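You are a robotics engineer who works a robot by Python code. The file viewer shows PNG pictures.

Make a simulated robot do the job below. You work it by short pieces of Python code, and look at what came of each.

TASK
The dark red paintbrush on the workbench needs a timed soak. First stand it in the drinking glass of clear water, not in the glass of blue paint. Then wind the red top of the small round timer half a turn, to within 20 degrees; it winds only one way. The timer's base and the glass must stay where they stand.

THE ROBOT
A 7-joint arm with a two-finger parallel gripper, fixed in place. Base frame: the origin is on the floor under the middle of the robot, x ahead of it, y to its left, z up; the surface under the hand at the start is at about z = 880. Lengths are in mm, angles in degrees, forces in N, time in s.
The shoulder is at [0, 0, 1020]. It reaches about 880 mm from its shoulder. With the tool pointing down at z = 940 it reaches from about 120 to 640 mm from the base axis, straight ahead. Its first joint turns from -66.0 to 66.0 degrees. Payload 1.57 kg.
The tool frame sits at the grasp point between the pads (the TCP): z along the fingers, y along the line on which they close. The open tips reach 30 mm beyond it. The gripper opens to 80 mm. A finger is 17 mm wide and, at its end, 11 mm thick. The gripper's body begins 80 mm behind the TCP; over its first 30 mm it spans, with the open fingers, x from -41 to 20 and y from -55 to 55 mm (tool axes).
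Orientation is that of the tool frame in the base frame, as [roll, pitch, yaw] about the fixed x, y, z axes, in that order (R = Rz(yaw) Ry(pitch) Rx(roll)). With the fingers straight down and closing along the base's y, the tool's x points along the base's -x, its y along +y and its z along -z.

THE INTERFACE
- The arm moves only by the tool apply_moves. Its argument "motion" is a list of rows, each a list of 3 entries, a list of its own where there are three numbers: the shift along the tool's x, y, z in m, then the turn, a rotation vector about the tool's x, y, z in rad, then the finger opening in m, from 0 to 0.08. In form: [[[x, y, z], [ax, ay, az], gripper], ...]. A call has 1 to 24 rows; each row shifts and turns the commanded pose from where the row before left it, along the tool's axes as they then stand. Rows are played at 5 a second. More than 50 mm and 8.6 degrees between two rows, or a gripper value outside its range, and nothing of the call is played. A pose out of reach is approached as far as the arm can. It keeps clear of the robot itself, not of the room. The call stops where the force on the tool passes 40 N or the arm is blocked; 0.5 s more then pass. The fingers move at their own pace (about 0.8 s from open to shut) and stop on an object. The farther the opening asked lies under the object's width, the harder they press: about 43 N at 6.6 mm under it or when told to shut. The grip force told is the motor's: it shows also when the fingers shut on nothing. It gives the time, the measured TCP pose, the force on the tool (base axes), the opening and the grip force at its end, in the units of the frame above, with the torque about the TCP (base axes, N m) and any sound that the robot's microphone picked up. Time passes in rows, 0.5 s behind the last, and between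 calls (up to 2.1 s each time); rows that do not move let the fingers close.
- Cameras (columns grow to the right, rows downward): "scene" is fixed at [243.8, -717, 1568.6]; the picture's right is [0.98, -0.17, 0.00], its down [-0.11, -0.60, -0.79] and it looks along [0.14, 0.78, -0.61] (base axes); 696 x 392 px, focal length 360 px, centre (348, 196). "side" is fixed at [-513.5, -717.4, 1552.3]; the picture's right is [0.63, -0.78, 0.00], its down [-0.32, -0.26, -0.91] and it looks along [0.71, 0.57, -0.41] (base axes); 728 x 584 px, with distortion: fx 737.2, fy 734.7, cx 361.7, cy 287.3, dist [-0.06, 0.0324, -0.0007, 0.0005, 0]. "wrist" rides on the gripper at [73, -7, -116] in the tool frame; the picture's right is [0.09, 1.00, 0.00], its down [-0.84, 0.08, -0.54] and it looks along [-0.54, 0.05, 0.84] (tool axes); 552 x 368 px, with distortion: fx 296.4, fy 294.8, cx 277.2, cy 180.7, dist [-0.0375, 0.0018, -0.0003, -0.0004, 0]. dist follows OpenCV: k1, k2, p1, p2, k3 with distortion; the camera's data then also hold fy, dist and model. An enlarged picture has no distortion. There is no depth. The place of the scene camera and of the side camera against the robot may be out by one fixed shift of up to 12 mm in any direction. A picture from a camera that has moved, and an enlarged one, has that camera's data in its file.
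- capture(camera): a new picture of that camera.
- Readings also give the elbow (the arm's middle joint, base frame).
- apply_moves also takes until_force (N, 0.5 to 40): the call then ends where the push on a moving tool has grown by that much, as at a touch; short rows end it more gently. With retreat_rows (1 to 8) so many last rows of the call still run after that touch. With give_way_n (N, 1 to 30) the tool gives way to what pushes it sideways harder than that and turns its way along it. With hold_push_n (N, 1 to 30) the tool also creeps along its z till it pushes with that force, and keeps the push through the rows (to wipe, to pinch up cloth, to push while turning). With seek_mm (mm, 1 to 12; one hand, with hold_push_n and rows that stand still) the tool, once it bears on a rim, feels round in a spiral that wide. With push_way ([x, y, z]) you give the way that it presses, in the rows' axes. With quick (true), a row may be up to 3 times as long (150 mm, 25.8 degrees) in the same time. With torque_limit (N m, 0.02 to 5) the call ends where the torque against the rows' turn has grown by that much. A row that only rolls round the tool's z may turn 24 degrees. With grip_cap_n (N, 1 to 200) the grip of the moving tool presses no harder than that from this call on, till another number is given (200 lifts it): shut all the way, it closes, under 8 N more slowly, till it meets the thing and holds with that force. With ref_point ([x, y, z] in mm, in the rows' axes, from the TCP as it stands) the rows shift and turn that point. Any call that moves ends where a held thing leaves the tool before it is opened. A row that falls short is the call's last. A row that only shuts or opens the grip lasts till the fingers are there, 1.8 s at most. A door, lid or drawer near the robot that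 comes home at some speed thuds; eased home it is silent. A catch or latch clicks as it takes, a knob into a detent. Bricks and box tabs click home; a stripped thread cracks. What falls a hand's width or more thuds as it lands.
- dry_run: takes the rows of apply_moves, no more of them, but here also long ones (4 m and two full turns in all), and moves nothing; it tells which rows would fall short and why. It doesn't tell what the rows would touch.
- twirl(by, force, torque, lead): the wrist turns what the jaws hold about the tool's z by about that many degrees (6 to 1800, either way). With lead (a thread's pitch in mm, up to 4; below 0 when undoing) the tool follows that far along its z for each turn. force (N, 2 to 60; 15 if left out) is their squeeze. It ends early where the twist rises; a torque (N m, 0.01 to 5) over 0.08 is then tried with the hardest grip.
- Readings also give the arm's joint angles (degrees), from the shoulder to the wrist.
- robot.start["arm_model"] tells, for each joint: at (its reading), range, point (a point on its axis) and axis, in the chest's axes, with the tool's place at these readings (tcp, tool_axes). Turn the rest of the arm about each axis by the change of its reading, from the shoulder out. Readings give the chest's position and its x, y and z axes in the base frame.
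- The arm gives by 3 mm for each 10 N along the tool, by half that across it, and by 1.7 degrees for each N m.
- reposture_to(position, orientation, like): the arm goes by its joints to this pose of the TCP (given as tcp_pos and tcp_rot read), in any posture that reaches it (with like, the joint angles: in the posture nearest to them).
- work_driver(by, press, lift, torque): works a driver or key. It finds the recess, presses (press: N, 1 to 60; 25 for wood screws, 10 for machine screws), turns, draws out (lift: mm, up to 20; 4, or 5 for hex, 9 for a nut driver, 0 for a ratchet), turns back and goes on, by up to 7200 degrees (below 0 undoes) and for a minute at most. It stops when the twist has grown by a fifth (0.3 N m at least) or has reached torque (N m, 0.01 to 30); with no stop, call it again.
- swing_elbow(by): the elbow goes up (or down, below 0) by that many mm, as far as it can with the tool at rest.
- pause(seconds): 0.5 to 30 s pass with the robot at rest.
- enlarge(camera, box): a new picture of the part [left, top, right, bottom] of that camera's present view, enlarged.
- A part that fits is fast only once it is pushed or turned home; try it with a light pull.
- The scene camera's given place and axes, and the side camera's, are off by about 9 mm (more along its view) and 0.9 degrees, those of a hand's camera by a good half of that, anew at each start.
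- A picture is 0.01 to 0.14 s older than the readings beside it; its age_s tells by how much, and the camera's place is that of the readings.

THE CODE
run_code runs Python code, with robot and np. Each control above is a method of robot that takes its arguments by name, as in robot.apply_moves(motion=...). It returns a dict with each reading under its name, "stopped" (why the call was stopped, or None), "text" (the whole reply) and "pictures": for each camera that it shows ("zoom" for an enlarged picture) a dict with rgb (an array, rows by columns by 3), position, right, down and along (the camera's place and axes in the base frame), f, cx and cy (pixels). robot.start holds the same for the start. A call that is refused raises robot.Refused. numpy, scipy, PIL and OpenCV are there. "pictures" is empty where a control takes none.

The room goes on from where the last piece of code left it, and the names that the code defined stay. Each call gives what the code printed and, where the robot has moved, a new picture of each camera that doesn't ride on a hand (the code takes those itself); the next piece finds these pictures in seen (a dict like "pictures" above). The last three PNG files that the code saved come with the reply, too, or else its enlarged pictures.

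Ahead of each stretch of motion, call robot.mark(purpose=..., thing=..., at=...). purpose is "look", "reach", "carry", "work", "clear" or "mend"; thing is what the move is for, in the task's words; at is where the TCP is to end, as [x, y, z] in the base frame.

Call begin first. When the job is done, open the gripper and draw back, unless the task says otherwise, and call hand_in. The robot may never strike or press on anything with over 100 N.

Request:
begin()

```text
The code runs in /workdir/runs/start0.
time_s: 0.0
tcp_pos: [332.9, 198.8, 1202.6]
tcp_rot: [-180.0, 0.0, -180.0]
wrist_force: [0.1, 0.6, 0.7]
moment: [0.01, 0.0, 0.0]
gripper_width: 79.9
grasp_force: 0.0
joint angles: [-30.8, 11.3, -0.2, 75.6, 0.0, 93.4, 30.8]
elbow: [87.3, 53.0, 1378.2]
chest position: [-0.2, 0.2, 1020.4]
chest axes: [[1.0, 0.0, 0.0], [0.0, 1.0, 0.0], [0.0, 0.0, 1.0]]
at 0 s; pictures: scene, side
```

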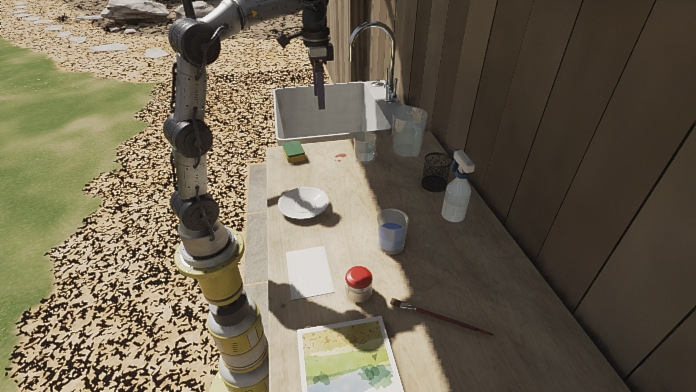

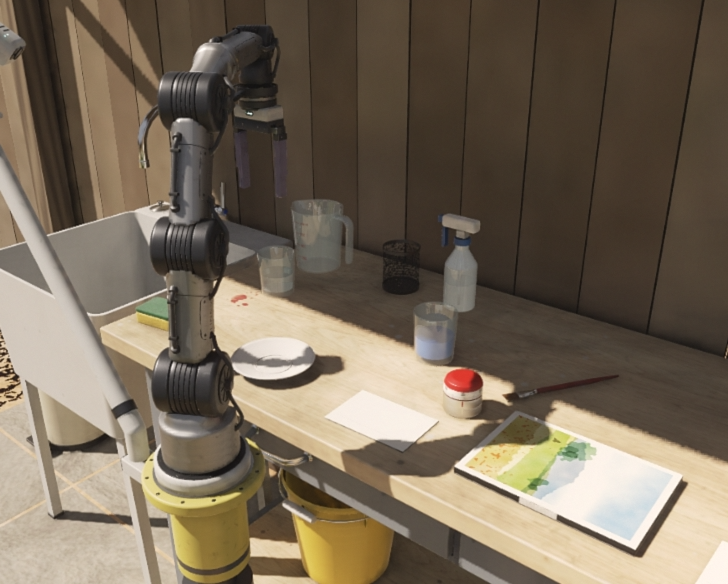

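```python
from PIL import Image
import cv2
print(robot.start.keys())
print(robot.start['arm_model'])
for k,v in robot.start['pictures'].items():
    print(k,{a:b for a,b in v.items() if a!='rgb'})
def save(p,n): Image.fromarray(p['rgb']).save(n)
z1=robot.enlarge(camera='scene',box=[330,250,510,360])['pictures']['zoom']
z2=robot.enlarge(camera='side',box=[430,340,640,440])['pictures']['zoom']
w=robot.capture(camera='wrist')['pictures']['wrist']
save(z1,'a.png');save(z2,'b.png');save(w,'c.png')
for v in (z1,z2,w): print({a:b for a,b in v.items() if a!='rgb'},v['rgb'].shape)
```

```text
dict_keys(['stopped', 'text', 'time_s', 'tcp_pos', 'tcp_rot', 'wrist_force', 'moment', 'gripper_width', 'grasp_force', 'joint angles', 'elbow', 'chest position', 'chest axes', 'pictures', 'arm_model'])
{'at': [-30.84, 11.3, -0.23, 75.55, 0.0, 93.37, 30.85], 'range': [[-64.0, 64.0], [-84.0, 118.0], [-26.0, 95.0], [2.0, 147.0], [-164.0, 164.0], [-115.0, 115.0], [-172.0, 172.0]], 'point': [[0.0, 0.0, -118.0], [0.0, 0.0, 0.0], [31.1, 18.6, 181.2], [85.7, 51.2, 357.1], [163.9, 97.9, 391.1], [333.2, 199.0, 402.8], [333.2, 199.0, 336.8]], 'axis': [[0.0, 0.0, -1.0], [-0.5127, 0.8586, 0.0], [-0.5127, 0.8586, 0.0], [-0.5127, 0.8586, 0.0], [0.8571, 0.5118, 0.0588], [-0.5127, 0.8586, 0.0], [0.0001, 0.0, -1.0]], 'slides': [False, False, False, False, False, False, False], 'tcp': [333.2, 199.0, 181.8], 'tool_axes': [[-1.0, 0.0001, -0.0001], [0.0001, 1.0, 0.0], [0.0001, 0.0, -1.0]]}
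scene {'position': array([ 243.8, -717. , 1568.6]), 'right': array([ 0.9849, -0.1732,  0.    ]), 'down': array([-0.1061, -0.603 , -0.7907]), 'along': array([ 0.137 ,  0.7787, -0.6123]), 'f': 359.6, 'cx': 348.0, 'cy': 196.0, 'age_s': 0.101}
wrist {'position': array([ 260.2,  192.2, 1317.1]), 'right': array([-9.290e-02,  9.957e-01,  3.000e-04]), 'down': array([0.8375, 0.0779, 0.5409]), 'along': array([ 0.5386,  0.0505, -0.841 ]), 'f': 296.4, 'cx': 277.2, 'cy': 180.7, 'fy': 294.8, 'dist': array([-0.0375,  0.0018, -0.0003, -0.0004,  0.    ]), 'model': 'radial', 'age_s': 0.106}
side {'position': array([-513.5, -717.4, 1552.3]), 'right': array([ 0.6279, -0.7783,  0.    ]), 'down': array([-0.3193, -0.2576, -0.912 ]), 'along': array([ 0.7098,  0.5727, -0.4102]), 'f': 737.2, 'cx': 361.7, 'cy': 287.3, 'fy': 734.7, 'dist': array([-0.06  ,  0.0324, -0.0007,  0.0005,  0.    ]), 'model': 'radial', 'age_s': 0.104}
{'position': array([ 243.8, -717. , 1568.6]), 'right': array([ 0.9849, -0.1732,  0.    ]), 'down': array([-0.1061, -0.603 , -0.7907]), 'along': array([ 0.137 ,  0.7787, -0.6123]), 'f': 1281.3, 'cx': 91.4, 'cy': -192.4, 'age_s': 0.101} (392, 696, 3)
{'position': array([-513.5, -717.4, 1552.3]), 'right': array([ 0.6279, -0.7783,  0.    ]), 'down': array([-0.3193, -0.2576, -0.912 ]), 'along': array([ 0.7098,  0.5727, -0.4102]), 'f': 2522.3, 'cx': -233.8, 'cy': -65.1, 'age_s': 0.104} (581, 728, 3)
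{'position': array([ 260.2,  192.2, 1317.1]), 'right': array([-9.290e-02,  9.957e-01,  3.000e-04]), 'down': array([0.8375, 0.0779, 0.5409]), 'along': array([ 0.5386,  0.0505, -0.841 ]), 'f': 296.4, 'cx': 277.2, 'cy': 180.7, 'fy': 294.8, 'dist': array([-0.0375,  0.0018, -0.0003, -0.0004,  0.    ]), 'model': 'radial', 'age_s': 0.106} (368, 552, 3)
at 0 s; pictures: a.png, b.png, c.png
```

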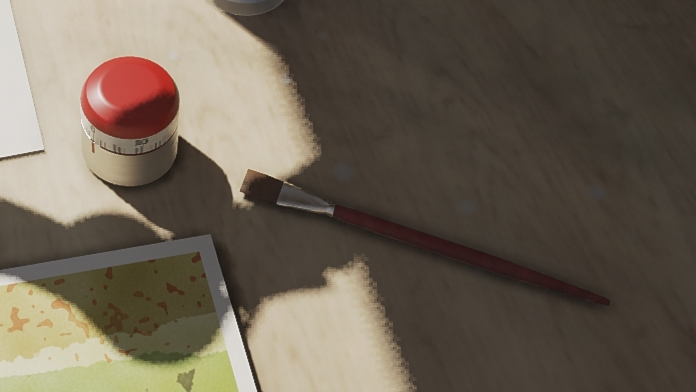

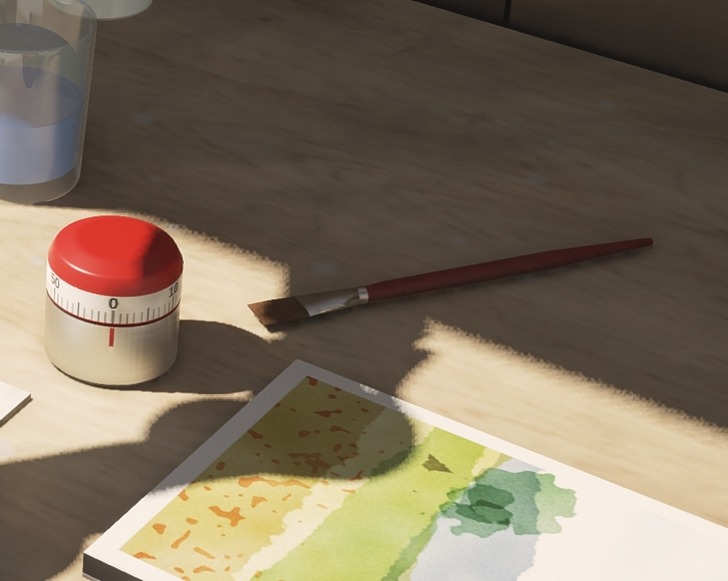

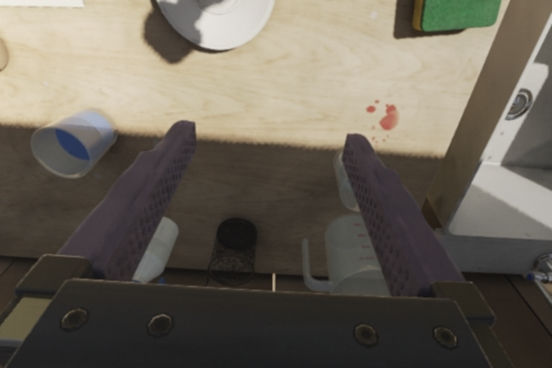

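```python
g1=robot.enlarge(camera='scene',box=[325,95,445,175])['pictures']['zoom']
g2=robot.enlarge(camera='side',box=[230,190,370,310])['pictures']['zoom']
t2=robot.enlarge(camera='side',box=[405,345,525,441])['pictures']['zoom']
save(g1,'a.png');save(g2,'b.png');save(t2,'c.png')
```

```text
at 0 s; pictures: a.png, b.png, c.png
```

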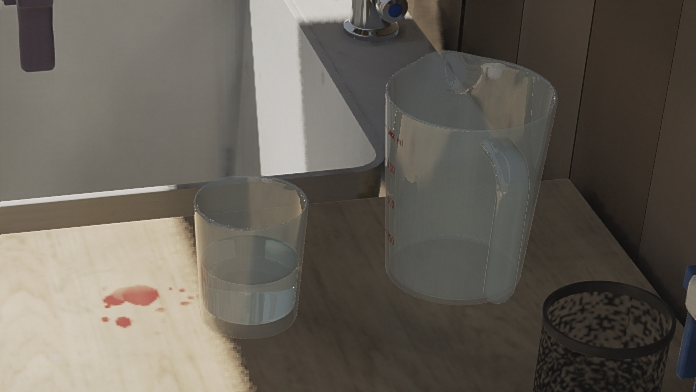

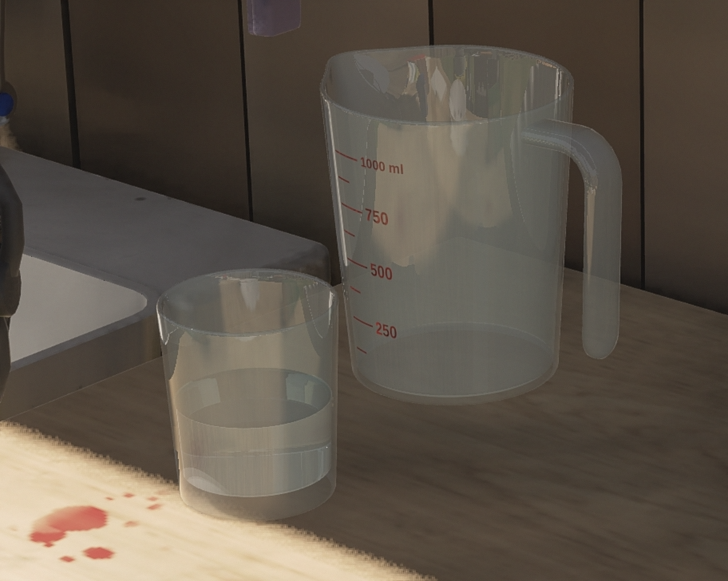

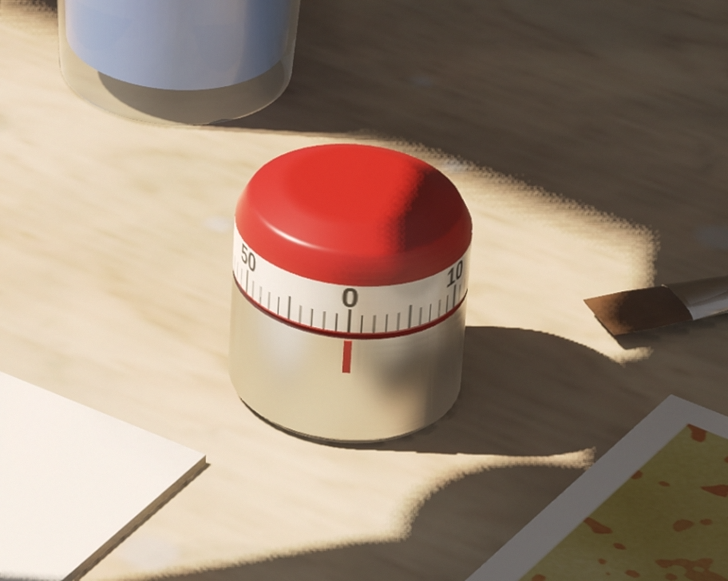

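```python
np.set_printoptions(precision=1,suppress=True)
def ray(c,u,v):
    fx=c['f'];fy=c.get('fy',fx)
    if 'dist' in c and c['dist'] is not None:
        K=np.array([[fx,0,c['cx']],[0,fy,c['cy']],[0,0,1]])
        x,y=cv2.undistortPoints(np.array([[[u,v]]],float),K,np.array(c['dist'],float))[0,0]
    else: x=(u-c['cx'])/fx;y=(v-c['cy'])/fy
    d=np.array(c['along'])+x*np.array(c['right'])+y*np.array(c['down'])
    return np.array(c['position'],float),d/np.linalg.norm(d)
def onz(c,u,v,z):
    o,d=ray(c,u,v);return o+d*(z-o[2])/d[2]
def tri(*obs):
    A=np.zeros((3,3));b=np.zeros(3);rs=[ray(*o) for o in obs]
    for o,d in rs:
        M=np.eye(3)-np.outer(d,d);A+=M;b+=M@o
    p=np.linalg.solve(A,b)
    return p,[round(float(np.linalg.norm(np.cross(p-o,d))),1) for o,d in rs]
def proj(c,p):
    q=np.array(p,float)-np.array(c['position'])
    x=q@c['right']/(q@c['along']);y=q@c['down']/(q@c['along'])
    if 'dist' in c and c['dist'] is not None:
        k1,k2,p1,p2,k3=c['dist'];r=x*x+y*y;s=1+k1*r+k2*r*r+k3*r**3
        x,y=x*s+2*p1*x*y+p2*(r+2*x*x),y*s+p1*(r+2*y*y)+2*p2*x*y
    return np.stack([c['cx']+c['f']*x,c['cy']+c.get('fy',c['f'])*y],-1)
print('tail',tri((z1,609,302),(z2,652,241)))
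print('ferrule end',tri((z1,333,211),(z2,366,294)))
print('bristle root',tri((z1,280,194),(z2,303,307)))
print('bristle tip',tri((z1,244,181),(z2,257,315)))
print('picture corner',tri((z1,211,235),(z2,298,360)))
print('paper corner',tri((z1,44,150),(z2,30,396)))
print('timer top',tri((z1,128,85),(t2,354,183)))
print('timer mark',tri((z1,93,146),(t2,347,357)))
print('glass rim',tri((g1,251,204),(g2,247,302)))
print('glass bottom',tri((g1,249,311),(g2,258,486)))
print('stain',tri((g1,136,296),(g2,76,519)), tri((g1,136,296),(g2,76,519),(w,389,121)))
print('stain2',tri((g1,124,322),(g2,98,553)), tri((g1,124,322),(g2,98,553),(w,371,109)), onz(w,371,109,880))
print('jug rim',tri((g1,471,92),(g2,447,84)))
print('jug bottom',tri((g1,452,272),(g2,453,364)))
S=robot.start['pictures']['scene'];D=robot.start['pictures']['side']
print('spray top',tri((S,462,155),(D,459,218)))
print('blue rim',tri((S,393,218),(D,436,311)),tri((S,393,218),(D,436,311),(w,61,152)))
print('pen cup',tri((S,437,159),(D,401,246)))
print('faucet top',tri((S,374,22),(D,178,88)))
for y in (-45,45):
    p=np.array([332.9,198.8+y,1202.6-30]);print(proj(S,p),proj(D,p))
f1=robot.enlarge(camera='scene',box=[260,50,380,118])['pictures']['zoom']
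f2=robot.enlarge(camera='side',box=[200,110,322,208])['pictures']['zoom']
save(f1,'a.png');save(f2,'b.png')
for y in (-45,45):
    p=np.array([332.9,198.8+y,1202.6-30]);print(proj(f1,p),proj(f2,p))
```

```text
tail (array([ 600.4, -377.9,  903.9]), [5.1, 5.1])
ferrule end (array([ 466.5, -291.8,  903.7]), [3.5, 3.5])
bristle root (array([ 439. , -273.3,  902.4]), [3.1, 3.1])
bristle tip (array([ 420.2, -259.5,  901.6]), [2.8, 2.8])
picture corner (array([ 389.5, -296.8,  907.9]), [2.7, 2.7])
paper corner (array([ 302.6, -210.4,  896.8]), [1.8, 1.8])
timer top (array([ 354.2, -219.3,  959.1]), [2.1, 2.1])
timer mark (array([ 330.1, -234.1,  924.3]), [2.4, 2.4])
glass rim (array([484.1, 318.5, 992.7]), [2.2, 2.2])
glass bottom (array([485.7, 320. , 905.6]), [3.3, 3.3])
stain (array([410.3, 355. , 905.8]), [2.5, 2.5]) (array([412.2, 368.3, 899.3]), [1.1, 8.3, 7.9])
stain2 (array([397.2, 327.3, 902.6]), [2.4, 2.4]) (array([397.8, 338.1, 897.1]), [1.6, 7.6, 7.8]) [396.8 348.7 880. ]
jug rim (array([ 640.5,  342.5, 1048.5]), [4.1, 4.1])
jug bottom (array([642.5, 345.1, 906.8]), [3.3, 3.3])
spray top (array([ 656.4,  -11.5, 1096.6]), [6.0, 6.0])
blue rim (array([464.8, -92. , 990.8]), [3.2, 3.2]) (array([468.9, -80.7, 978.9]), [4.4, 10.0, 10.1])
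pen cup (array([ 658.3,  125. , 1003.3]), [4.2, 4.2])
faucet top (array([ 600.4,  740.8, 1262.2]), [9.9, 9.9])
[323.7 110.6] [275.8 200.6]
[319.8  97.1] [239.8 191.1]
[369.3 349.5] [452.5 537.3]
[346.8 271.8] [241.1 480.8]
at 0 s; pictures: a.png, b.png
```

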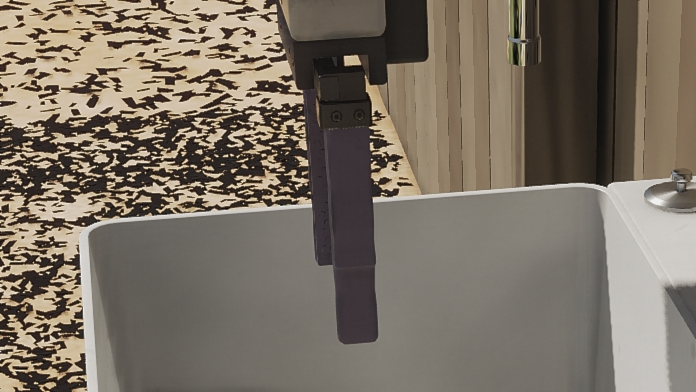

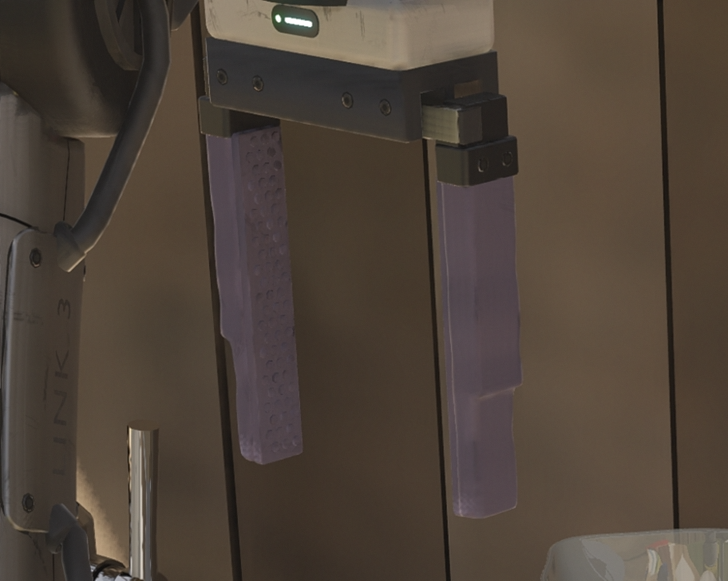

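```python
def enl(cam,box): return robot.enlarge(camera=cam,box=box)['pictures']['zoom']
w1=enl('wrist',[300,80,480,220])
w2=enl('wrist',[0,0,270,190])
w3=enl('wrist',[140,90,410,270])
save(w1,'a.png');save(w2,'b.png');save(w3,'c.png')
for v in (w1,w2,w3): print({a:b for a,b in v.items() if a!='rgb'},v['rgb'].shape)
```

```text
{'position': array([ 260.2,  192.2, 1317.1]), 'right': array([-0.1,  1. ,  0. ]), 'down': array([0.8, 0.1, 0.5]), 'along': array([ 0.5,  0.1, -0.8]), 'f': 766.9, 'cx': -22.2, 'cy': 267.9, 'age_s': 0.106} (372, 552, 3)
{'position': array([ 260.2,  192.2, 1317.1]), 'right': array([-0.1,  1. ,  0. ]), 'down': array([0.8, 0.1, 0.5]), 'along': array([ 0.5,  0.1, -0.8]), 'f': 551.1, 'cx': 550.9, 'cy': 354.0, 'age_s': 0.106} (372, 552, 3)
{'position': array([ 260.2,  192.2, 1317.1]), 'right': array([-0.1,  1. ,  0. ]), 'down': array([0.8, 0.1, 0.5]), 'along': array([ 0.5,  0.1, -0.8]), 'f': 599.1, 'cx': 280.2, 'cy': 187.3, 'age_s': 0.106} (372, 552, 3)
at 0 s; pictures: a.png, b.png, c.png
```

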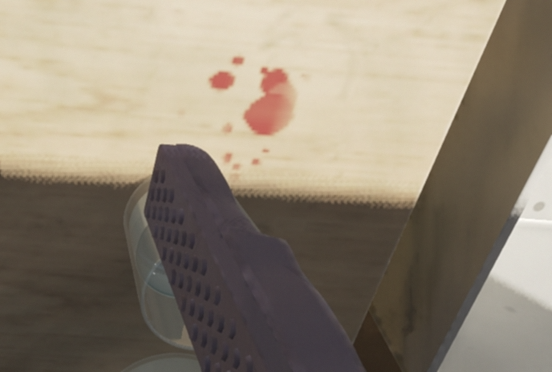

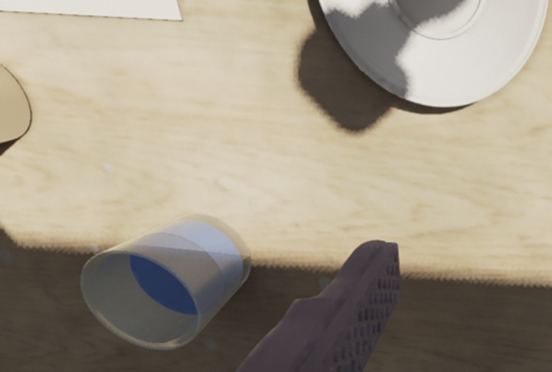

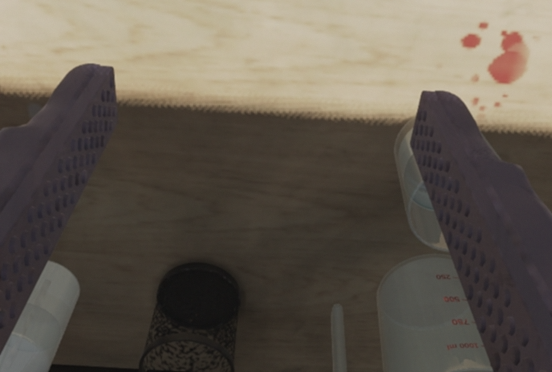

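```python
p1=enl('scene',[250,195,440,305])
p2=enl('side',[310,290,510,455])
p3=enl('side',[120,250,260,362])
save(p1,'a.png');save(p2,'b.png');save(p3,'c.png')
```

```text
at 0 s; pictures: a.png, b.png, c.png
```

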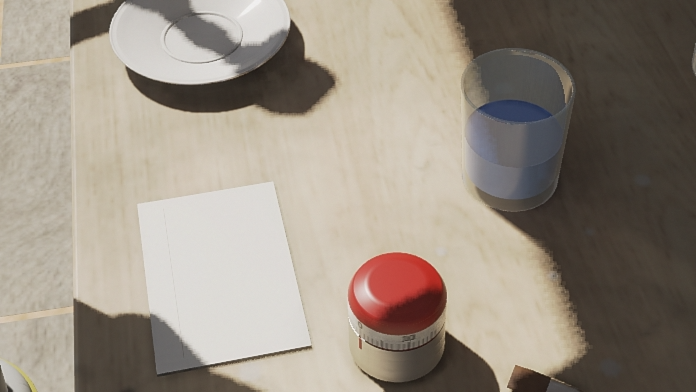

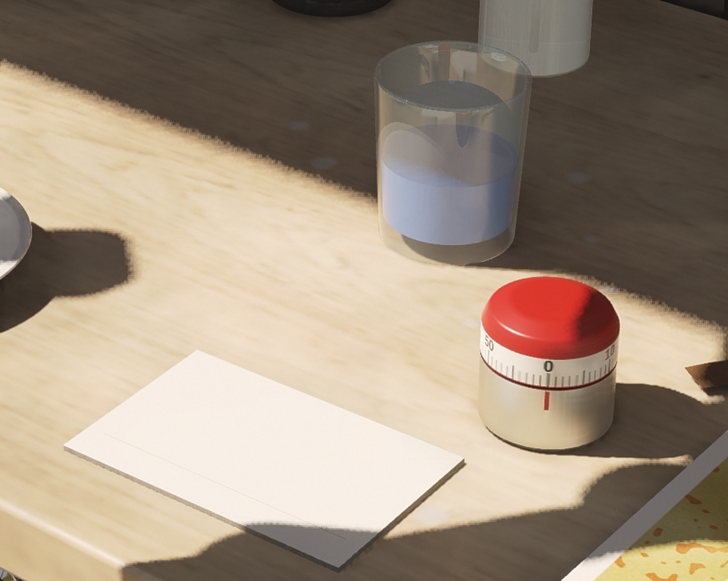

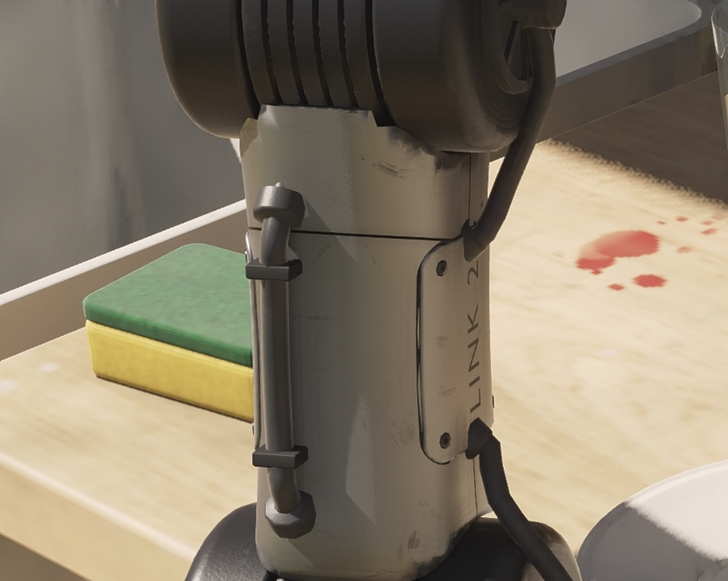

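```python
from scipy.spatial.transform import Rotation as Ro, Slerp
from scipy.optimize import least_squares
for c in (S,z1,g1,f1,p1): c['cam']=0
for c in (D,z2,g2,t2,f2,p2,p3): c['cam']=1
for c in (w,w1,w2,w3): c['cam']=2
CAL=np.zeros((3,6))
def cor(c,cal=None):
    k=(CAL if cal is None else cal)[c['cam']]
    R=np.array([c['right'],c['down'],c['along']]).T
    R2=R@Ro.from_rotvec(np.radians(k[3:])).as_matrix()
    d=dict(c);d['position']=np.array(c['position'])+R@k[:3];d['right'],d['down'],d['along']=R2.T
    return d
# name: (obs, height above table or None, known pos or None)
L={
'stain2':([(g1,124,322),(g2,98,553),(w1,221.5,80)],0,None),
'stain3':([(g1,105,319.5),(g2,67,558.5),(w1,238,61)],0,None),
'stain4':([(g1,160,309),(g2,132,524),(w1,228,128)],0,None),
'cardA':([(p1,273.5,182),(p2,197,351),(w2,183,20)],2.5,None),
'cardB':([(p1,311,346),(p2,464.5,460)],2.5,None),
'cardC':([(p1,157,372),(p2,339,566.5)],2.5,None),
'cardD':([(p1,137.5,204),(p2,64,445.5)],2.5,None),
'tail':([(z1,609,302),(z2,652,241)],None,None),
'ferr':([(z1,333,211),(z2,366,294)],None,None),
'pic':([(z1,211,235),(z2,298,360)],None,None),
'mark':([(z1,93,146),(t2,347,357)],None,None),
'bluerim':([(p1,518.5,86),(p2,453.5,76),(w2,141,300)],None,None),
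'grim':([(g1,251,204),(g2,247,302)],None,None),
'fnear':([(f1,358,340),(f2,485,511)],None,[332.9,198.8-45.5,1172.6]),
'ffar':([(f2,271,456)],None,[332.9,198.8+45.5,1172.6]),
'fw1':([(w3,113,67)],None,[332.9-7.5,198.8-40,1172.6]),
'fw2':([(w3,422,91)],None,[332.9-7.5,198.8+40,1172.6]),
}
ZT=(880,6)
def ba(verbose=True):
    global CAL,PT,ztab
    names=list(L)
    x0=np.concatenate([CAL.ravel(),[880]]+[np.array(L[n][2],float) if L[n][2] is not None else tri(*[(cor(c),u,v) for c,u,v in L[n][0]])[0] for n in names])
    def res(x,pr=False):
        cal=x[:18].reshape(3,6);r=[cal[0]/[9,9,11,.7,.7,.7],cal[1]/[9,9,11,.7,.7,.7],cal[2]/[3.5,3.5,4.5,.4,.4,.4],[(x[18]-ZT[0])/ZT[1]]]
        for i,n in enumerate(names):
            p=x[19+3*i:22+3*i];obs,h,k=L[n];es=[]
            for c,u,v in obs:
                e=proj(cor(c,cal),p)-[u,v];es.append(e);r.append(e/1.2)
            if h is not None: r.append([(p[2]-x[18]-h)/0.7])
            if k is not None: r.append((p-k)/1.0)
            if pr: print(n,p,*es)
        return np.concatenate(r)
    s=least_squares(res,x0,loss='soft_l1')
    CAL=s.x[:18].reshape(3,6);ztab=s.x[18];PT={n:s.x[19+3*i:22+3*i] for i,n in enumerate(names)}
    sd=np.sqrt(np.diag(np.linalg.inv(s.jac.T@s.jac)))
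    if verbose: res(s.x,True)
    print(np.round(CAL,2).tolist(),'table',round(ztab,1),round(sd[18],1),'ferr sd',sd[19+3*names.index('ferr'):][:3],'grim sd',sd[19+3*names.index('grim'):][:3])
ba()
def T(*obs): return tri(*[(cor(c),u,v) for c,u,v in obs])
print('bristle root',T((z1,280,194),(z2,303,307)))
print('bristle tip',T((z1,244,181),(z2,257,315)))
print('timer top',T((z1,128,85),(t2,354,183)))
print('glass bottom',T((g1,249,311),(g2,258,486)))
print('jug rim',T((g1,471,92),(g2,447,84)))
print('spray top',T((S,462,155),(D,459,218)))
print('pen cup',T((S,437,159),(D,401,246)))
```

```text
stain2 [404.3 352.2 881.5] [-0.8  0.3] [0.4 0. ] [0.4 0.3]
stain3 [392.  358.6 881.5] [ 0.1 -0.1] [0.2 0.1] [ 0.2 -0.2]
stain4 [433.6 363.4 881.5] [0.5 1. ] [-1.2 -0.3] [-0.6  0.3]
cardA [299.1 -52.  883.4] [ 0.3 -0.6] [ 0.4 -0.4] [-0.1 -0.9]
cardB [ 303.9 -201.9  883.8] [-0.3 -0.4] [ 0.3 -0. ]
cardC [ 205.6 -204.8  884.4] [0.9 0.4] [-0.5  0.4]
cardD [199.4 -56.4 884. ] [ 0.  -0.3] [0.1 0.2]
tail [ 608.6 -368.5  885.6] [0.1 0.5] [-0.3 -0.3]
ferr [ 471.6 -282.   887.2] [-0.  -0.1] [0. 0.]
pic [ 392.6 -288.   893. ] [-0.1 -0.5] [0.2 0.2]
mark [ 332.5 -224.8  909.9] [0.1 0.6] [-0.2 -0.2]
bluerim [470.7 -78.6 972.1] [-1.   0.3] [0.1 0.1] [0.1 1. ]
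grim [495.2 346.8 971.5] [-0.1 -0.6] [0.1 0.3]
fnear [ 332.8  153.2 1172.5] [ 0.1 -0.3] [0.  0.1]
ffar [ 332.7  244.3 1172.2] [ 0.1 -0.2]
fw1 [ 325.6  157.9 1172.9] [ 0.3 -0.1]
fw2 [ 325.3  239.3 1172.7] [-0.2  0. ]
[[2.06, -0.98, 2.4, -0.33, 0.05, 0.47], [3.03, 6.27, 5.07, -0.05, -0.57, -0.04], [3.76, 4.51, -0.95, -0.38, -0.25, 0.18]] table 881.5 2.4 ferr sd [3.5 3.6 3.1] grim sd [2.6 3.1 2.1]
bristle root (array([ 443.5, -263.5,  886.3]), [0.2, 0.2])
bristle tip (array([ 424.2, -249.7,  885.7]), [0.3, 0.3])
timer top (array([ 357.5, -209. ,  944.3]), [0.0, 0.0])
glass bottom (array([496.3, 347.7, 882.5]), [0.3, 0.3])
jug rim (array([ 658.7,  376.4, 1025.4]), [1.0, 1.0])
spray top (array([ 673.7,   11.3, 1076.1]), [3.3, 3.3])
pen cup (array([675. , 150.8, 980.4]), [0.8, 0.8])
at 0 s; pictures: none, as the robot has not moved
```

```python
last=robot.start
def Rt(psi,phi=0):
    s,p=np.radians([psi,phi]);z=np.array([np.sin(p)*np.cos(s),np.sin(p)*np.sin(s),-np.cos(p)]);y=np.array([-np.sin(s),np.cos(s),0])
    return Ro.from_matrix(np.array([np.cross(y,z),y,z]).T)
def pose(r=None):
    r=r or last
    return np.array(r['tcp_pos'],float),Ro.from_euler('xyz',r['tcp_rot'],degrees=True)
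def rows_from(seq,start=None):
    p,R=start or pose();out=[]
    for q,Q,g in seq:
        q=np.array(q,float)
        out.append([(R.inv().apply(q-p)/1000).tolist(),(R.inv()*Q).as_rotvec().tolist(),float(g)/1000]);p,R=q,Q
    return out
def curve(ctrl,R1,g0,g1,step=40,rstep=7.5,start=None,ease=True,nmin=2):
    p,R=start or pose();P=[p]+[np.array(c,float) for c in ctrl]
    from math import comb
    t=np.linspace(0,1,400);m=len(P)-1
    B=sum(comb(m,i)*((1-t)**(m-i)*t**i)[:,None]*P[i] for i in range(m+1))
    s=np.r_[0,np.cumsum(np.linalg.norm(np.diff(B,axis=0),axis=1))]+t*1e-6
    ang=np.degrees((R.inv()*R1).magnitude());sl=Slerp([0,1],Ro.concatenate([R,R1]))
    for n in range(nmin,60):
        v=np.minimum(1,np.minimum(np.arange(n)+1,n-np.arange(n))/2.5) if ease else np.ones(n)
        v/=v.sum()
        if v.max()*s[-1]<=step and v.max()*ang<=rstep: break
    u=np.minimum(np.cumsum(v),1)
    return [(np.array([np.interp(a*s[-1],s,B[:,k]) for k in range(3)]),sl(a),g0+(g1-g0)*a) for a in u]
def show(r): print({k:r[k] for k in r if k not in('pictures','text','chest axes','chest position')})
def go(seq,**kw):
    global last
    last=robot.apply_moves(motion=rows_from(seq),**kw);print(last['text']);return last
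G=np.array([529.5,-318.5,912.])
print(robot.dry_run(motion=rows_from([([520,-312.5,1020],Rt(-32.3),40),(G,Rt(-32.3),40)]))['text'])
print(robot.dry_run(motion=rows_from([([520,-312.5,1020],Rt(-32.3),40),(G+[8,-5,-3],Rt(-32.3),40)]))['text'])
Rp=Rt(35,63);e=np.array([np.cos(np.radians(35)),np.sin(np.radians(35)),0])
Pp=np.array([495.5,347,893])-20*e-Rp.apply([125,0,25]);print(Pp)
print(robot.dry_run(motion=rows_from([([520,-312.5,1020],Rt(-32.3),40),(G,Rt(-32.3),40),([500,-280,1080],Rt(-30,10),0),([510,0,1160],Rt(0,40),0),(Pp+[0,0,120]+20*e,Rp,0),(Pp,Rp,0)]))['text'])
```

```text
every row is in reach
every row is in reach
[ 507.4  355.3 1015.7]
every row is in reach
at 0 s; pictures: scene, side
```

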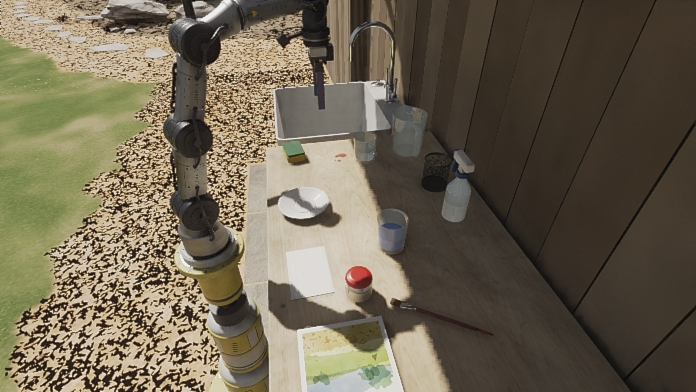

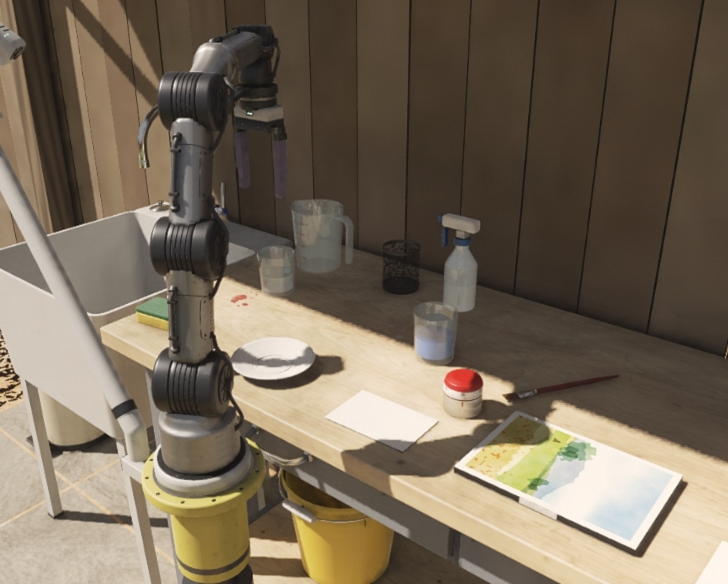

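```python
robot.mark(purpose='reach',thing='dark red paintbrush',at=[529.5,-318.5,912])
seq=curve([[440,-50,1190],[520,-310,1100],[526,-316.3,975]],Rt(-32.3),80,40,step=45)
print(len(seq))
go(seq)
def cap(cam):
    c=robot.capture(camera=cam)['pictures'][cam];c['cam']=['scene','side','wrist'].index(cam);return c
def enl(cam,box):
    c=robot.enlarge(camera=cam,box=[int(b) for b in box])['pictures']['zoom'];c['cam']=['scene','side','wrist'].index(cam);return c
poseB=pose()
wb=cap('wrist');b1=enl('scene',[380,260,520,340]);b2=enl('side',[495,305,635,417])
save(wb,'a.png');save(b1,'b.png');save(b2,'c.png')
for n in('tail','ferr'): print(n,proj(cor(wb),PT[n]))
for y in(-25.5,25.5):
    p=poseB[0]+poseB[1].apply([0,y,30]);print(p,proj(cor(b1),p),proj(cor(b2),p))
```

```text
16
time_s: 3.8
tcp_pos: [526.5, -316.2, 974.3]
tcp_rot: [179.8, -0.3, 147.6]
wrist_force: [-0.4, 0.2, 1.0]
moment: [-0.01, 0.02, 0.03]
gripper_width: 39.7
grasp_force: 0.2
joint angles: [31.0, 55.9, 1.5, 38.9, 0.1, 84.0, 1.2]
elbow: [277.2, -166.3, 1197.5]
joints allow a turn about the tool's z of: [170.0, -170.0]
chest position: [-0.2, 0.2, 1020.4]
chest axes: [[1.0, 0.0, 0.0], [0.0, 1.0, 0.0], [0.0, 0.0, 1.0]]
tail [263.8 209.2]
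ferr [280.3   0.7]
[ 512.8 -337.6  944.2] [337.9 258. ] [452.8 296.4]
[ 540.1 -294.5  944.4] [358.8 160.9] [363.3 221.2]
at 4 s; pictures: scene, side, a.png, b.png, c.png
```

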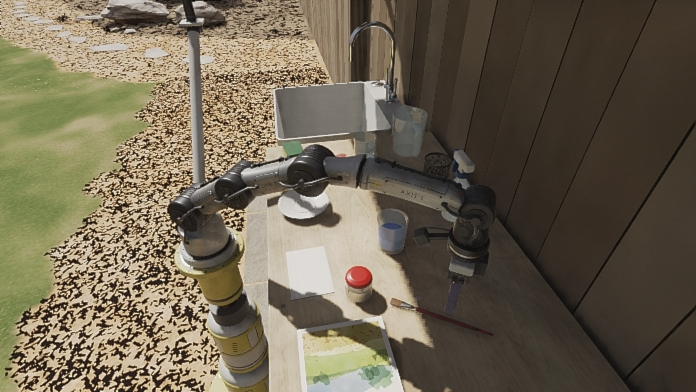

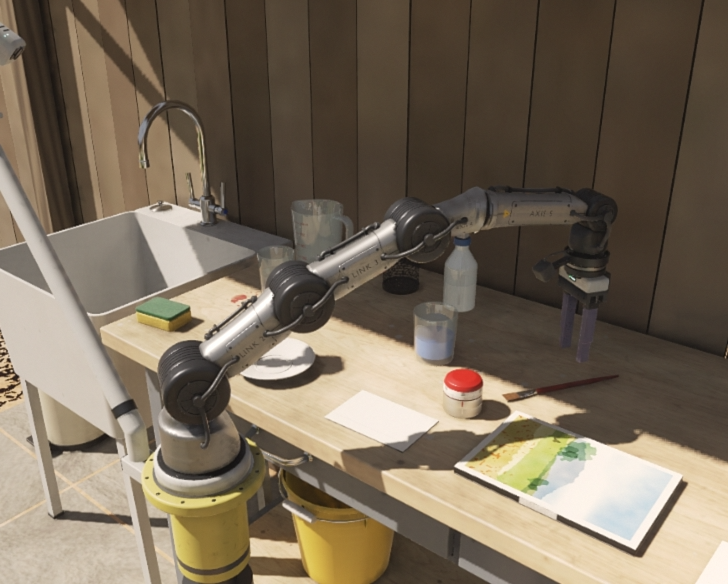

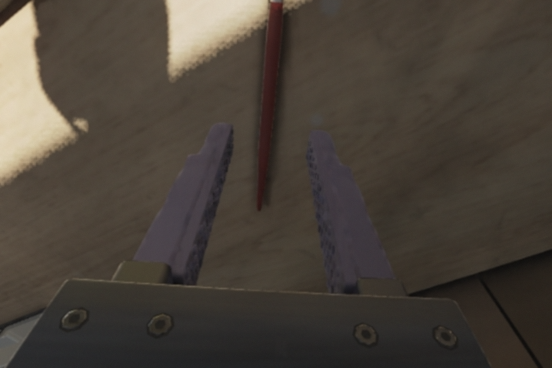

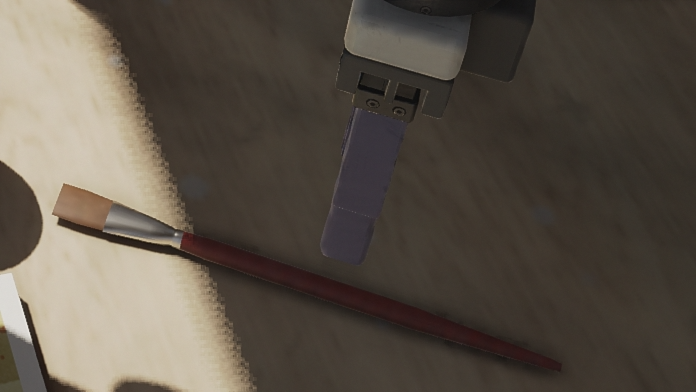

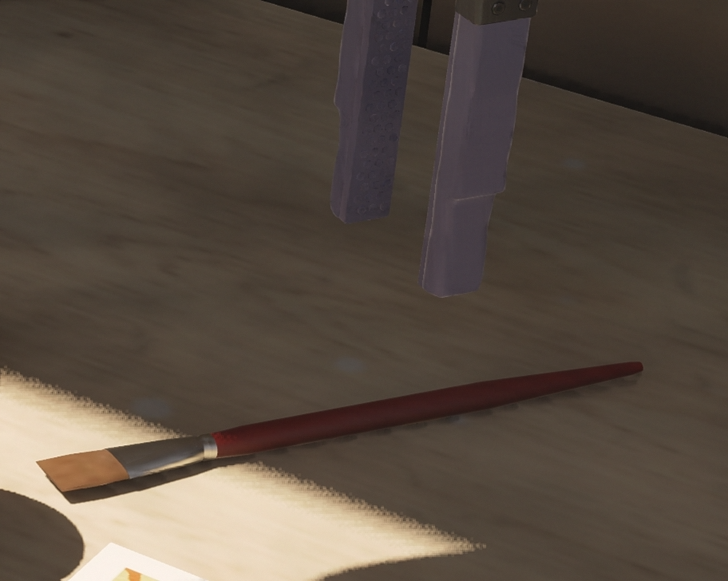

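```python
L['tail'][0].extend([(wb,259.5,210),(b1,560,367),(b2,642,367)])
L['ferr'][0].extend([(wb,276,1.5),(b1,181,240),(b2,214,446)])
L['fn2']=([(b1,341.5,255),(b2,450.5,290)],None,poseB[0]+poseB[1].apply([0,-25.3,30]))
L['ff2']=([(b2,360,215)],None,poseB[0]+poseB[1].apply([0,25.3,30]))
ba()
tip=T((b1,59,198),(b2,49,476));print(tip)
print(T((b1,65,183),(b2,37,461)),T((b1,52,213),(b2,61,491)))
d=PT['tail']-PT['ferr'];print(np.degrees(np.arctan2(d[1],d[0])),np.linalg.norm(PT['tail']-tip[0]),np.linalg.norm(PT['ferr']-tip[0]))
print('handle dia',27/b2['f']*((PT['ferr']+d*.4-b2['position'])@b2['along']))
```

```text
stain2 [403.5 351.4 881.1] [-0.8  0.3] [0.4 0. ] [0.3 0.3]
stain3 [391.2 357.8 881.1] [ 0.1 -0.1] [0.2 0.1] [ 0.1 -0.2]
stain4 [432.8 362.5 881.1] [0.4 0.9] [-1.3 -0.3] [-0.7  0.5]
cardA [297.6 -53.  883. ] [ 0.3 -0.6] [ 0.3 -0.4] [-0.1 -0.9]
cardB [ 302.1 -203.3  883.4] [-0.3 -0.3] [ 0.3 -0.1]
cardC [ 203.6 -206.   884. ] [1.  0.5] [-0.5  0.3]
cardD [197.6 -57.2 883.6] [ 0.1 -0.1] [-0.   0.2]
tail [ 606.7 -371.5  885.1] [0.  0.8] [ 0.2 -0. ] [ 0.5 -0.8] [-0.   0.4] [-0.3 -0.7]
ferr [ 470.3 -283.9  886.3] [ 0.4 -0.2] [0.  0.1] [ 0.1 -0.4] [-0.   0.8] [-0.2 -0.3]
pic [ 390.8 -289.8  892.5] [-0.1 -0.5] [0.2 0.2]
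mark [ 330.8 -226.3  909.4] [0.1 0.7] [-0.2 -0.2]
bluerim [469.8 -80.  971.5] [-0.9  0.2] [0.1 0.1] [0.  1.1]
grim [495. 346. 971.] [-0.1 -0.8] [0.2 0.4]
fnear [ 332.6  153.2 1172.4] [ 0.2 -0.3] [0.  0.1]
ffar [ 332.6  244.4 1172.2] [ 0.1 -0.2]
fw1 [ 325.3  158.1 1172.7] [0.2 0. ]
fw2 [ 324.9  239.6 1172.6] [-0.2  0.1]
fn2 [ 513.3 -338.2  944.3] [-0.3 -2.2] [0.4 0.7]
ff2 [ 540.2 -294.7  944.7] [-0.1  0.2]
[[1.71, -0.7, -0.56, -0.38, 0.03, 0.67], [0.84, 5.81, 0.73, -0.1, -0.46, 0.04], [4.58, 4.54, -1.0, -0.24, -0.45, 0.21]] table 881.0 1.2 ferr sd [0.9 0.7 1. ] grim sd [2.2 2.5 1.4]
(array([ 423.4, -250.4,  884.6]), [0.3, 0.3])
(array([ 428.3, -243.3,  885. ]), [0.2, 0.2]) (array([ 418.1, -257.7,  884.7]), [0.2, 0.2])
-32.70703174059777 219.6917830576602 57.63273025399513
handle dia 8.86905184845686
at 4 s; pictures: none, as the robot has not moved
```

```python
u=d/np.linalg.norm(d);G=PT['ferr']+u*(124-57.6);G[2]=912.6;print(G)
robot.mark(purpose='reach',thing='dark red paintbrush',at=G.tolist())
go(curve([[G[0],G[1],950],G],Rt(-32.7),40,30,step=16))
b3=enl('scene',[400,285,500,342]);b4=enl('side',[520,345,620,425]);wb2=cap('wrist')
save(wb2,'a.png');save(b3,'b.png');save(b4,'c.png')
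```

```text
[ 526.2 -319.8  912.6]
time_s: 5.3
tcp_pos: [526.6, -319.2, 912.9]
tcp_rot: [-179.8, 0.2, 147.2]
wrist_force: [-0.4, 0.9, 0.6]
moment: [0.01, -0.01, 0.0]
gripper_width: 30.8
grasp_force: 0.3
joint angles: [31.2, 55.0, 6.7, 44.7, -0.2, 73.3, 1.6]
elbow: [279.7, -169.9, 1186.6]
joints allow a turn about the tool's z of: [170.0, -170.0]
chest position: [-0.2, 0.2, 1020.4]
chest axes: [[1.0, 0.0, 0.0], [0.0, 1.0, 0.0], [0.0, 0.0, 1.0]]
at 5 s; pictures: scene, side, a.png, b.png, c.png
```

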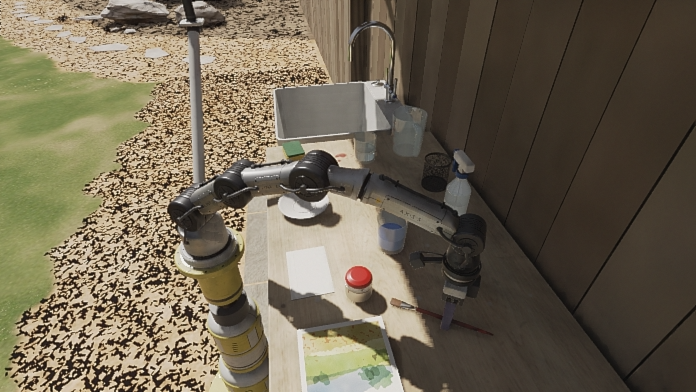

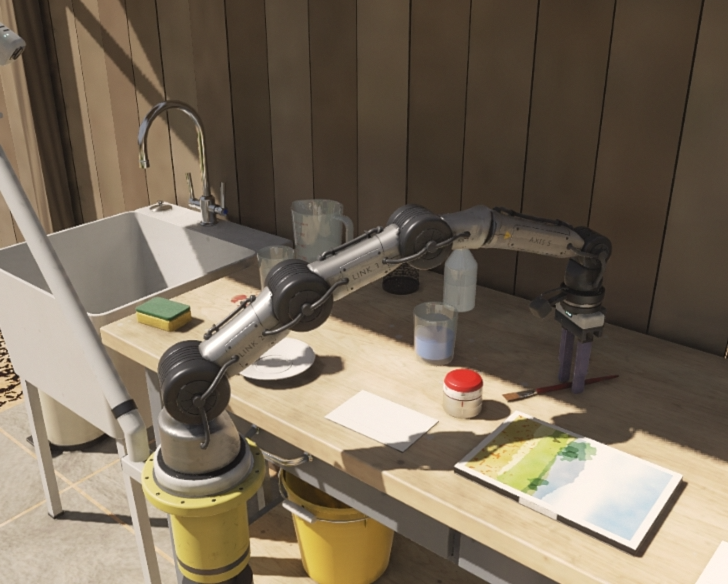

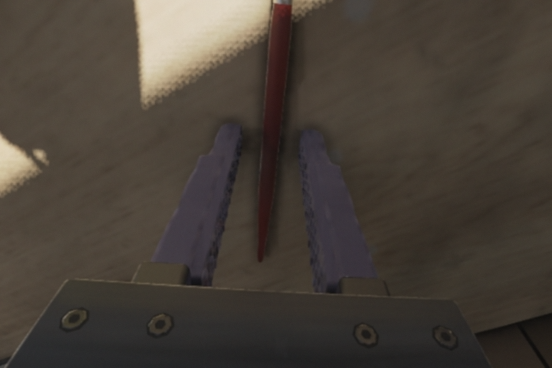

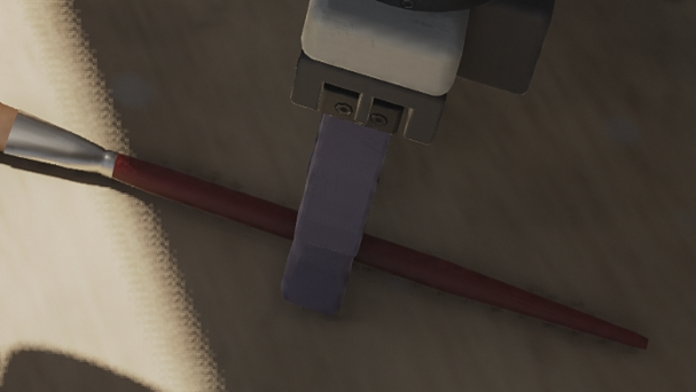

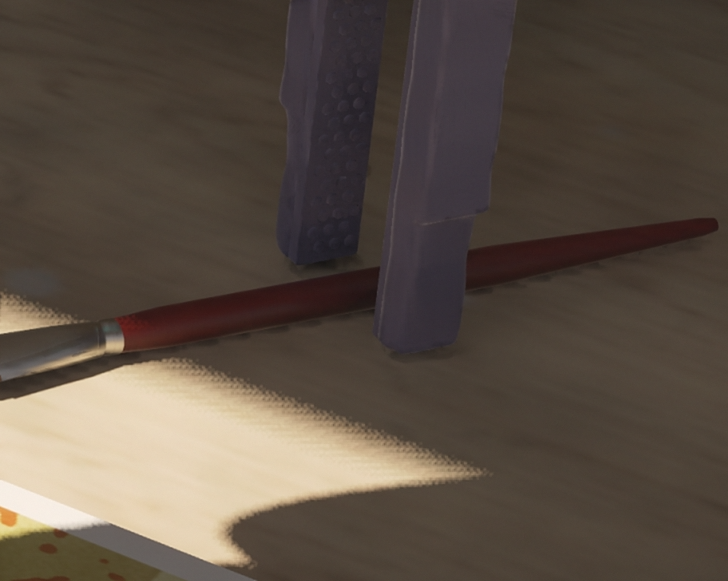

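```python
last=robot.apply_moves(motion=[[[0,0,0.0013],[0,0,0],0.024],[[0,0,0],[0,0,0],0.0],[[0,0,0],[0,0,0],0.0]],grip_cap_n=25);print(last['text'])
poseG=pose()
b4=enl('side',[520,345,620,425]);wb3=cap('wrist')
save(wb3,'a.png');save(b4,'c.png')
```

```text
time_s: 6.7
tcp_pos: [526.5, -319.4, 911.5]
tcp_rot: [-179.8, 0.2, 147.2]
wrist_force: [0.1, -0.5, -0.5]
mean force: [0.45, -0.21, 0.19]
moment: [0.01, 0.0, 0.01]
gripper_width: 8.8
grasp_force: 27.5
joint angles: [31.2, 55.0, 6.8, 44.8, -0.2, 73.1, 1.6]
elbow: [279.7, -169.9, 1186.6]
joints allow a turn about the tool's z of: [170.0, -170.0]
chest position: [-0.2, 0.2, 1020.4]
chest axes: [[1.0, 0.0, 0.0], [0.0, 1.0, 0.0], [0.0, 0.0, 1.0]]
at 7 s; pictures: scene, side, a.png, c.png
```

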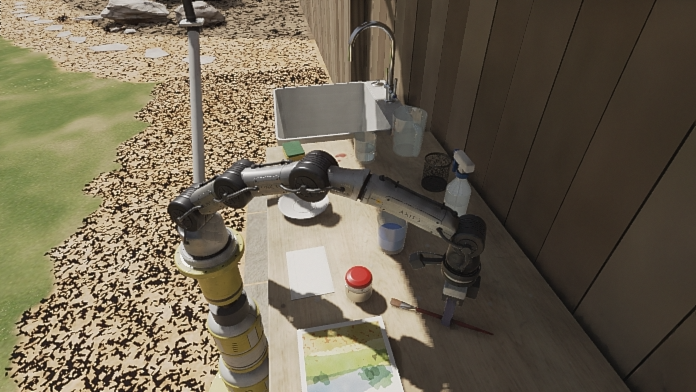

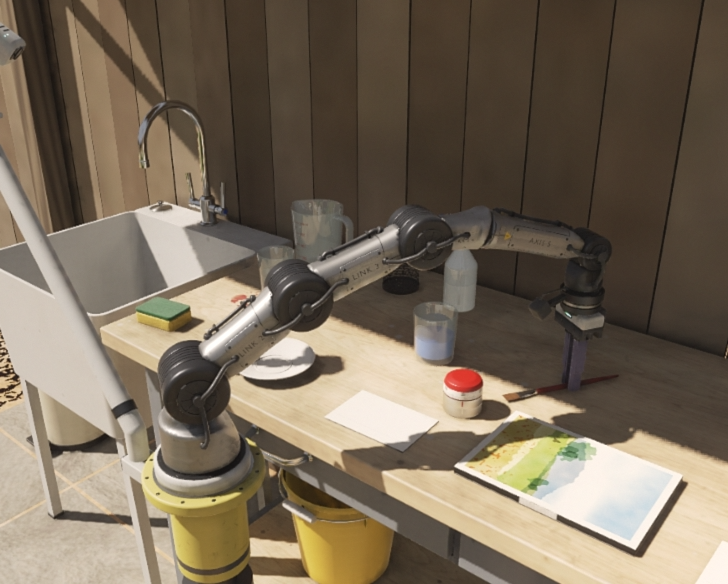

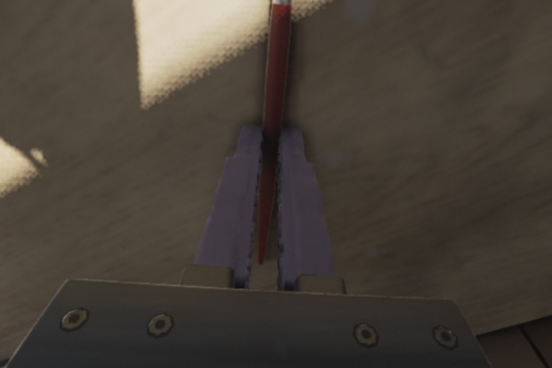

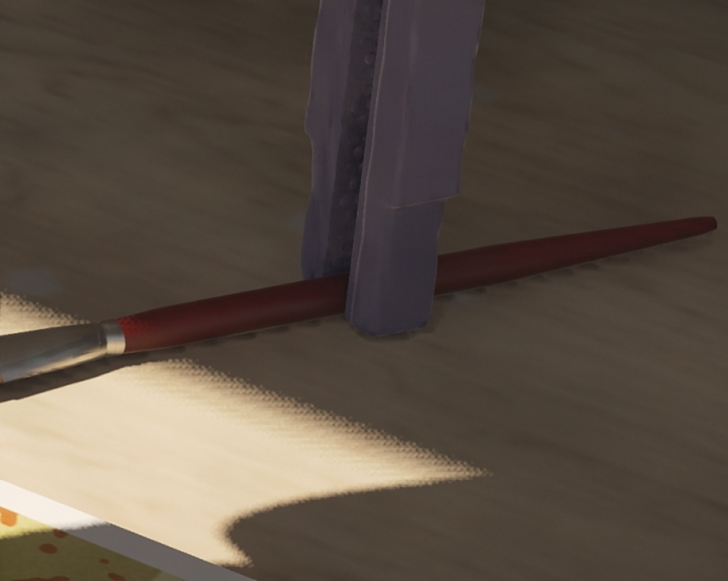

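```python
tipT=poseG[1].inv().apply(tip[0]-poseG[0]);tailT=poseG[1].inv().apply(PT['tail']-poseG[0]);print(tipT,tailT)
GL=PT['grim'].copy()
Rp=Rt(35,66);P1=np.array([GL[0],GL[1],1000])-Rp.apply(tipT);print(P1)
OB={'blue':(470,-80,38,972),'spray':(673,10,55,1090),'pen':(675,151,42,982),'jug':(659,376,62,1028),'timer':(356,-210,30,945),'glass':(495,346,37,972)}
def clear(seq,pts):
    out={}
    for n,(x,y,r,h) in OB.items():
        m=1e9
        for p,R,g in seq:
            q=p+R.apply(pts);dr=np.maximum(np.hypot(q[:,0]-x,q[:,1]-y)-r,0);dz=np.maximum(q[:,2]-h,0);m=min(m,np.hypot(dr,dz).min())
        out[n]=round(m)
    return out
p0=pose()[0]
seq=curve([p0+[0,0,190],[510,-230,1180],[500,180,1200],P1],Rp,0,0,step=42)
pts=np.vstack([np.linspace(tipT,tailT,12),[[100,0,-116],[0,55,-80],[0,-55,-80]]])
print(len(seq),clear(seq,pts))
for p,R,g in seq: print(p,p+R.apply(tipT))
print(robot.dry_run(motion=rows_from(seq[:24]))['text'])
```

```text
[124.1   2.2  26.4] [-95.6  -0.2  26.7]
[ 517.8  359.3 1124.1]
22 {'blue': 96, 'spray': 97, 'pen': 186, 'jug': 87, 'timer': 48, 'glass': 28}
[ 526.5 -319.1  927.7] [ 422.6 -252.3  898.4]
[ 526.1 -316.7  959.9] [ 421.1 -254.   925.8]
[ 525.  -308.5  999.5] [ 419.2 -251.2  959.1]
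[ 523.4 -292.7 1036.6] [ 417.3 -240.8  990.1]
[ 521.3 -268.7 1069. ] [ 415.7 -222.2 1016.2]
[ 519.1 -238.1 1095.3] [ 414.5 -196.9 1036.3]
[ 517.  -203.2 1115.6] [ 414.1 -167.3 1050.5]
[ 515.1 -165.9 1131.1] [ 414.6 -135.1 1060. ]
[ 513.5 -127.3 1142.9] [ 415.9 -101.4 1066. ]
[ 512.1  -87.8 1151.8] [ 418.1  -66.8 1069.2]
[ 511.   -47.9 1158.3] [ 421.1  -31.5 1070.2]
[ 510.1   -7.7 1162.8] [ 424.8    4.3 1069.5]
[ 509.5   32.7 1165.5] [ 429.4   40.6 1067.4]
[ 509.1   73.1 1166.7] [ 434.7   77.2 1064. ]
[ 509.1  113.6 1166.4] [ 440.7  114.1 1059.4]
[ 509.3  154.  1164.6] [ 447.5  151.3 1053.8]
[ 509.9  194.3 1161.2] [ 454.9  188.8 1046.9]
[ 510.8  234.4 1156.2] [ 463.1  226.5 1038.8]
[ 512.2  274.2 1149.2] [ 472.1  264.2 1029.2]
[ 514.3  313.5 1139.8] [ 481.8  301.8 1017.7]
[ 516.5  344.3 1130. ] [ 490.4  331.5 1006.5]
[ 517.8  359.3 1124.1] [ 495.  346. 1000.]
every row is in reach
at 7 s; pictures: scene, side
```

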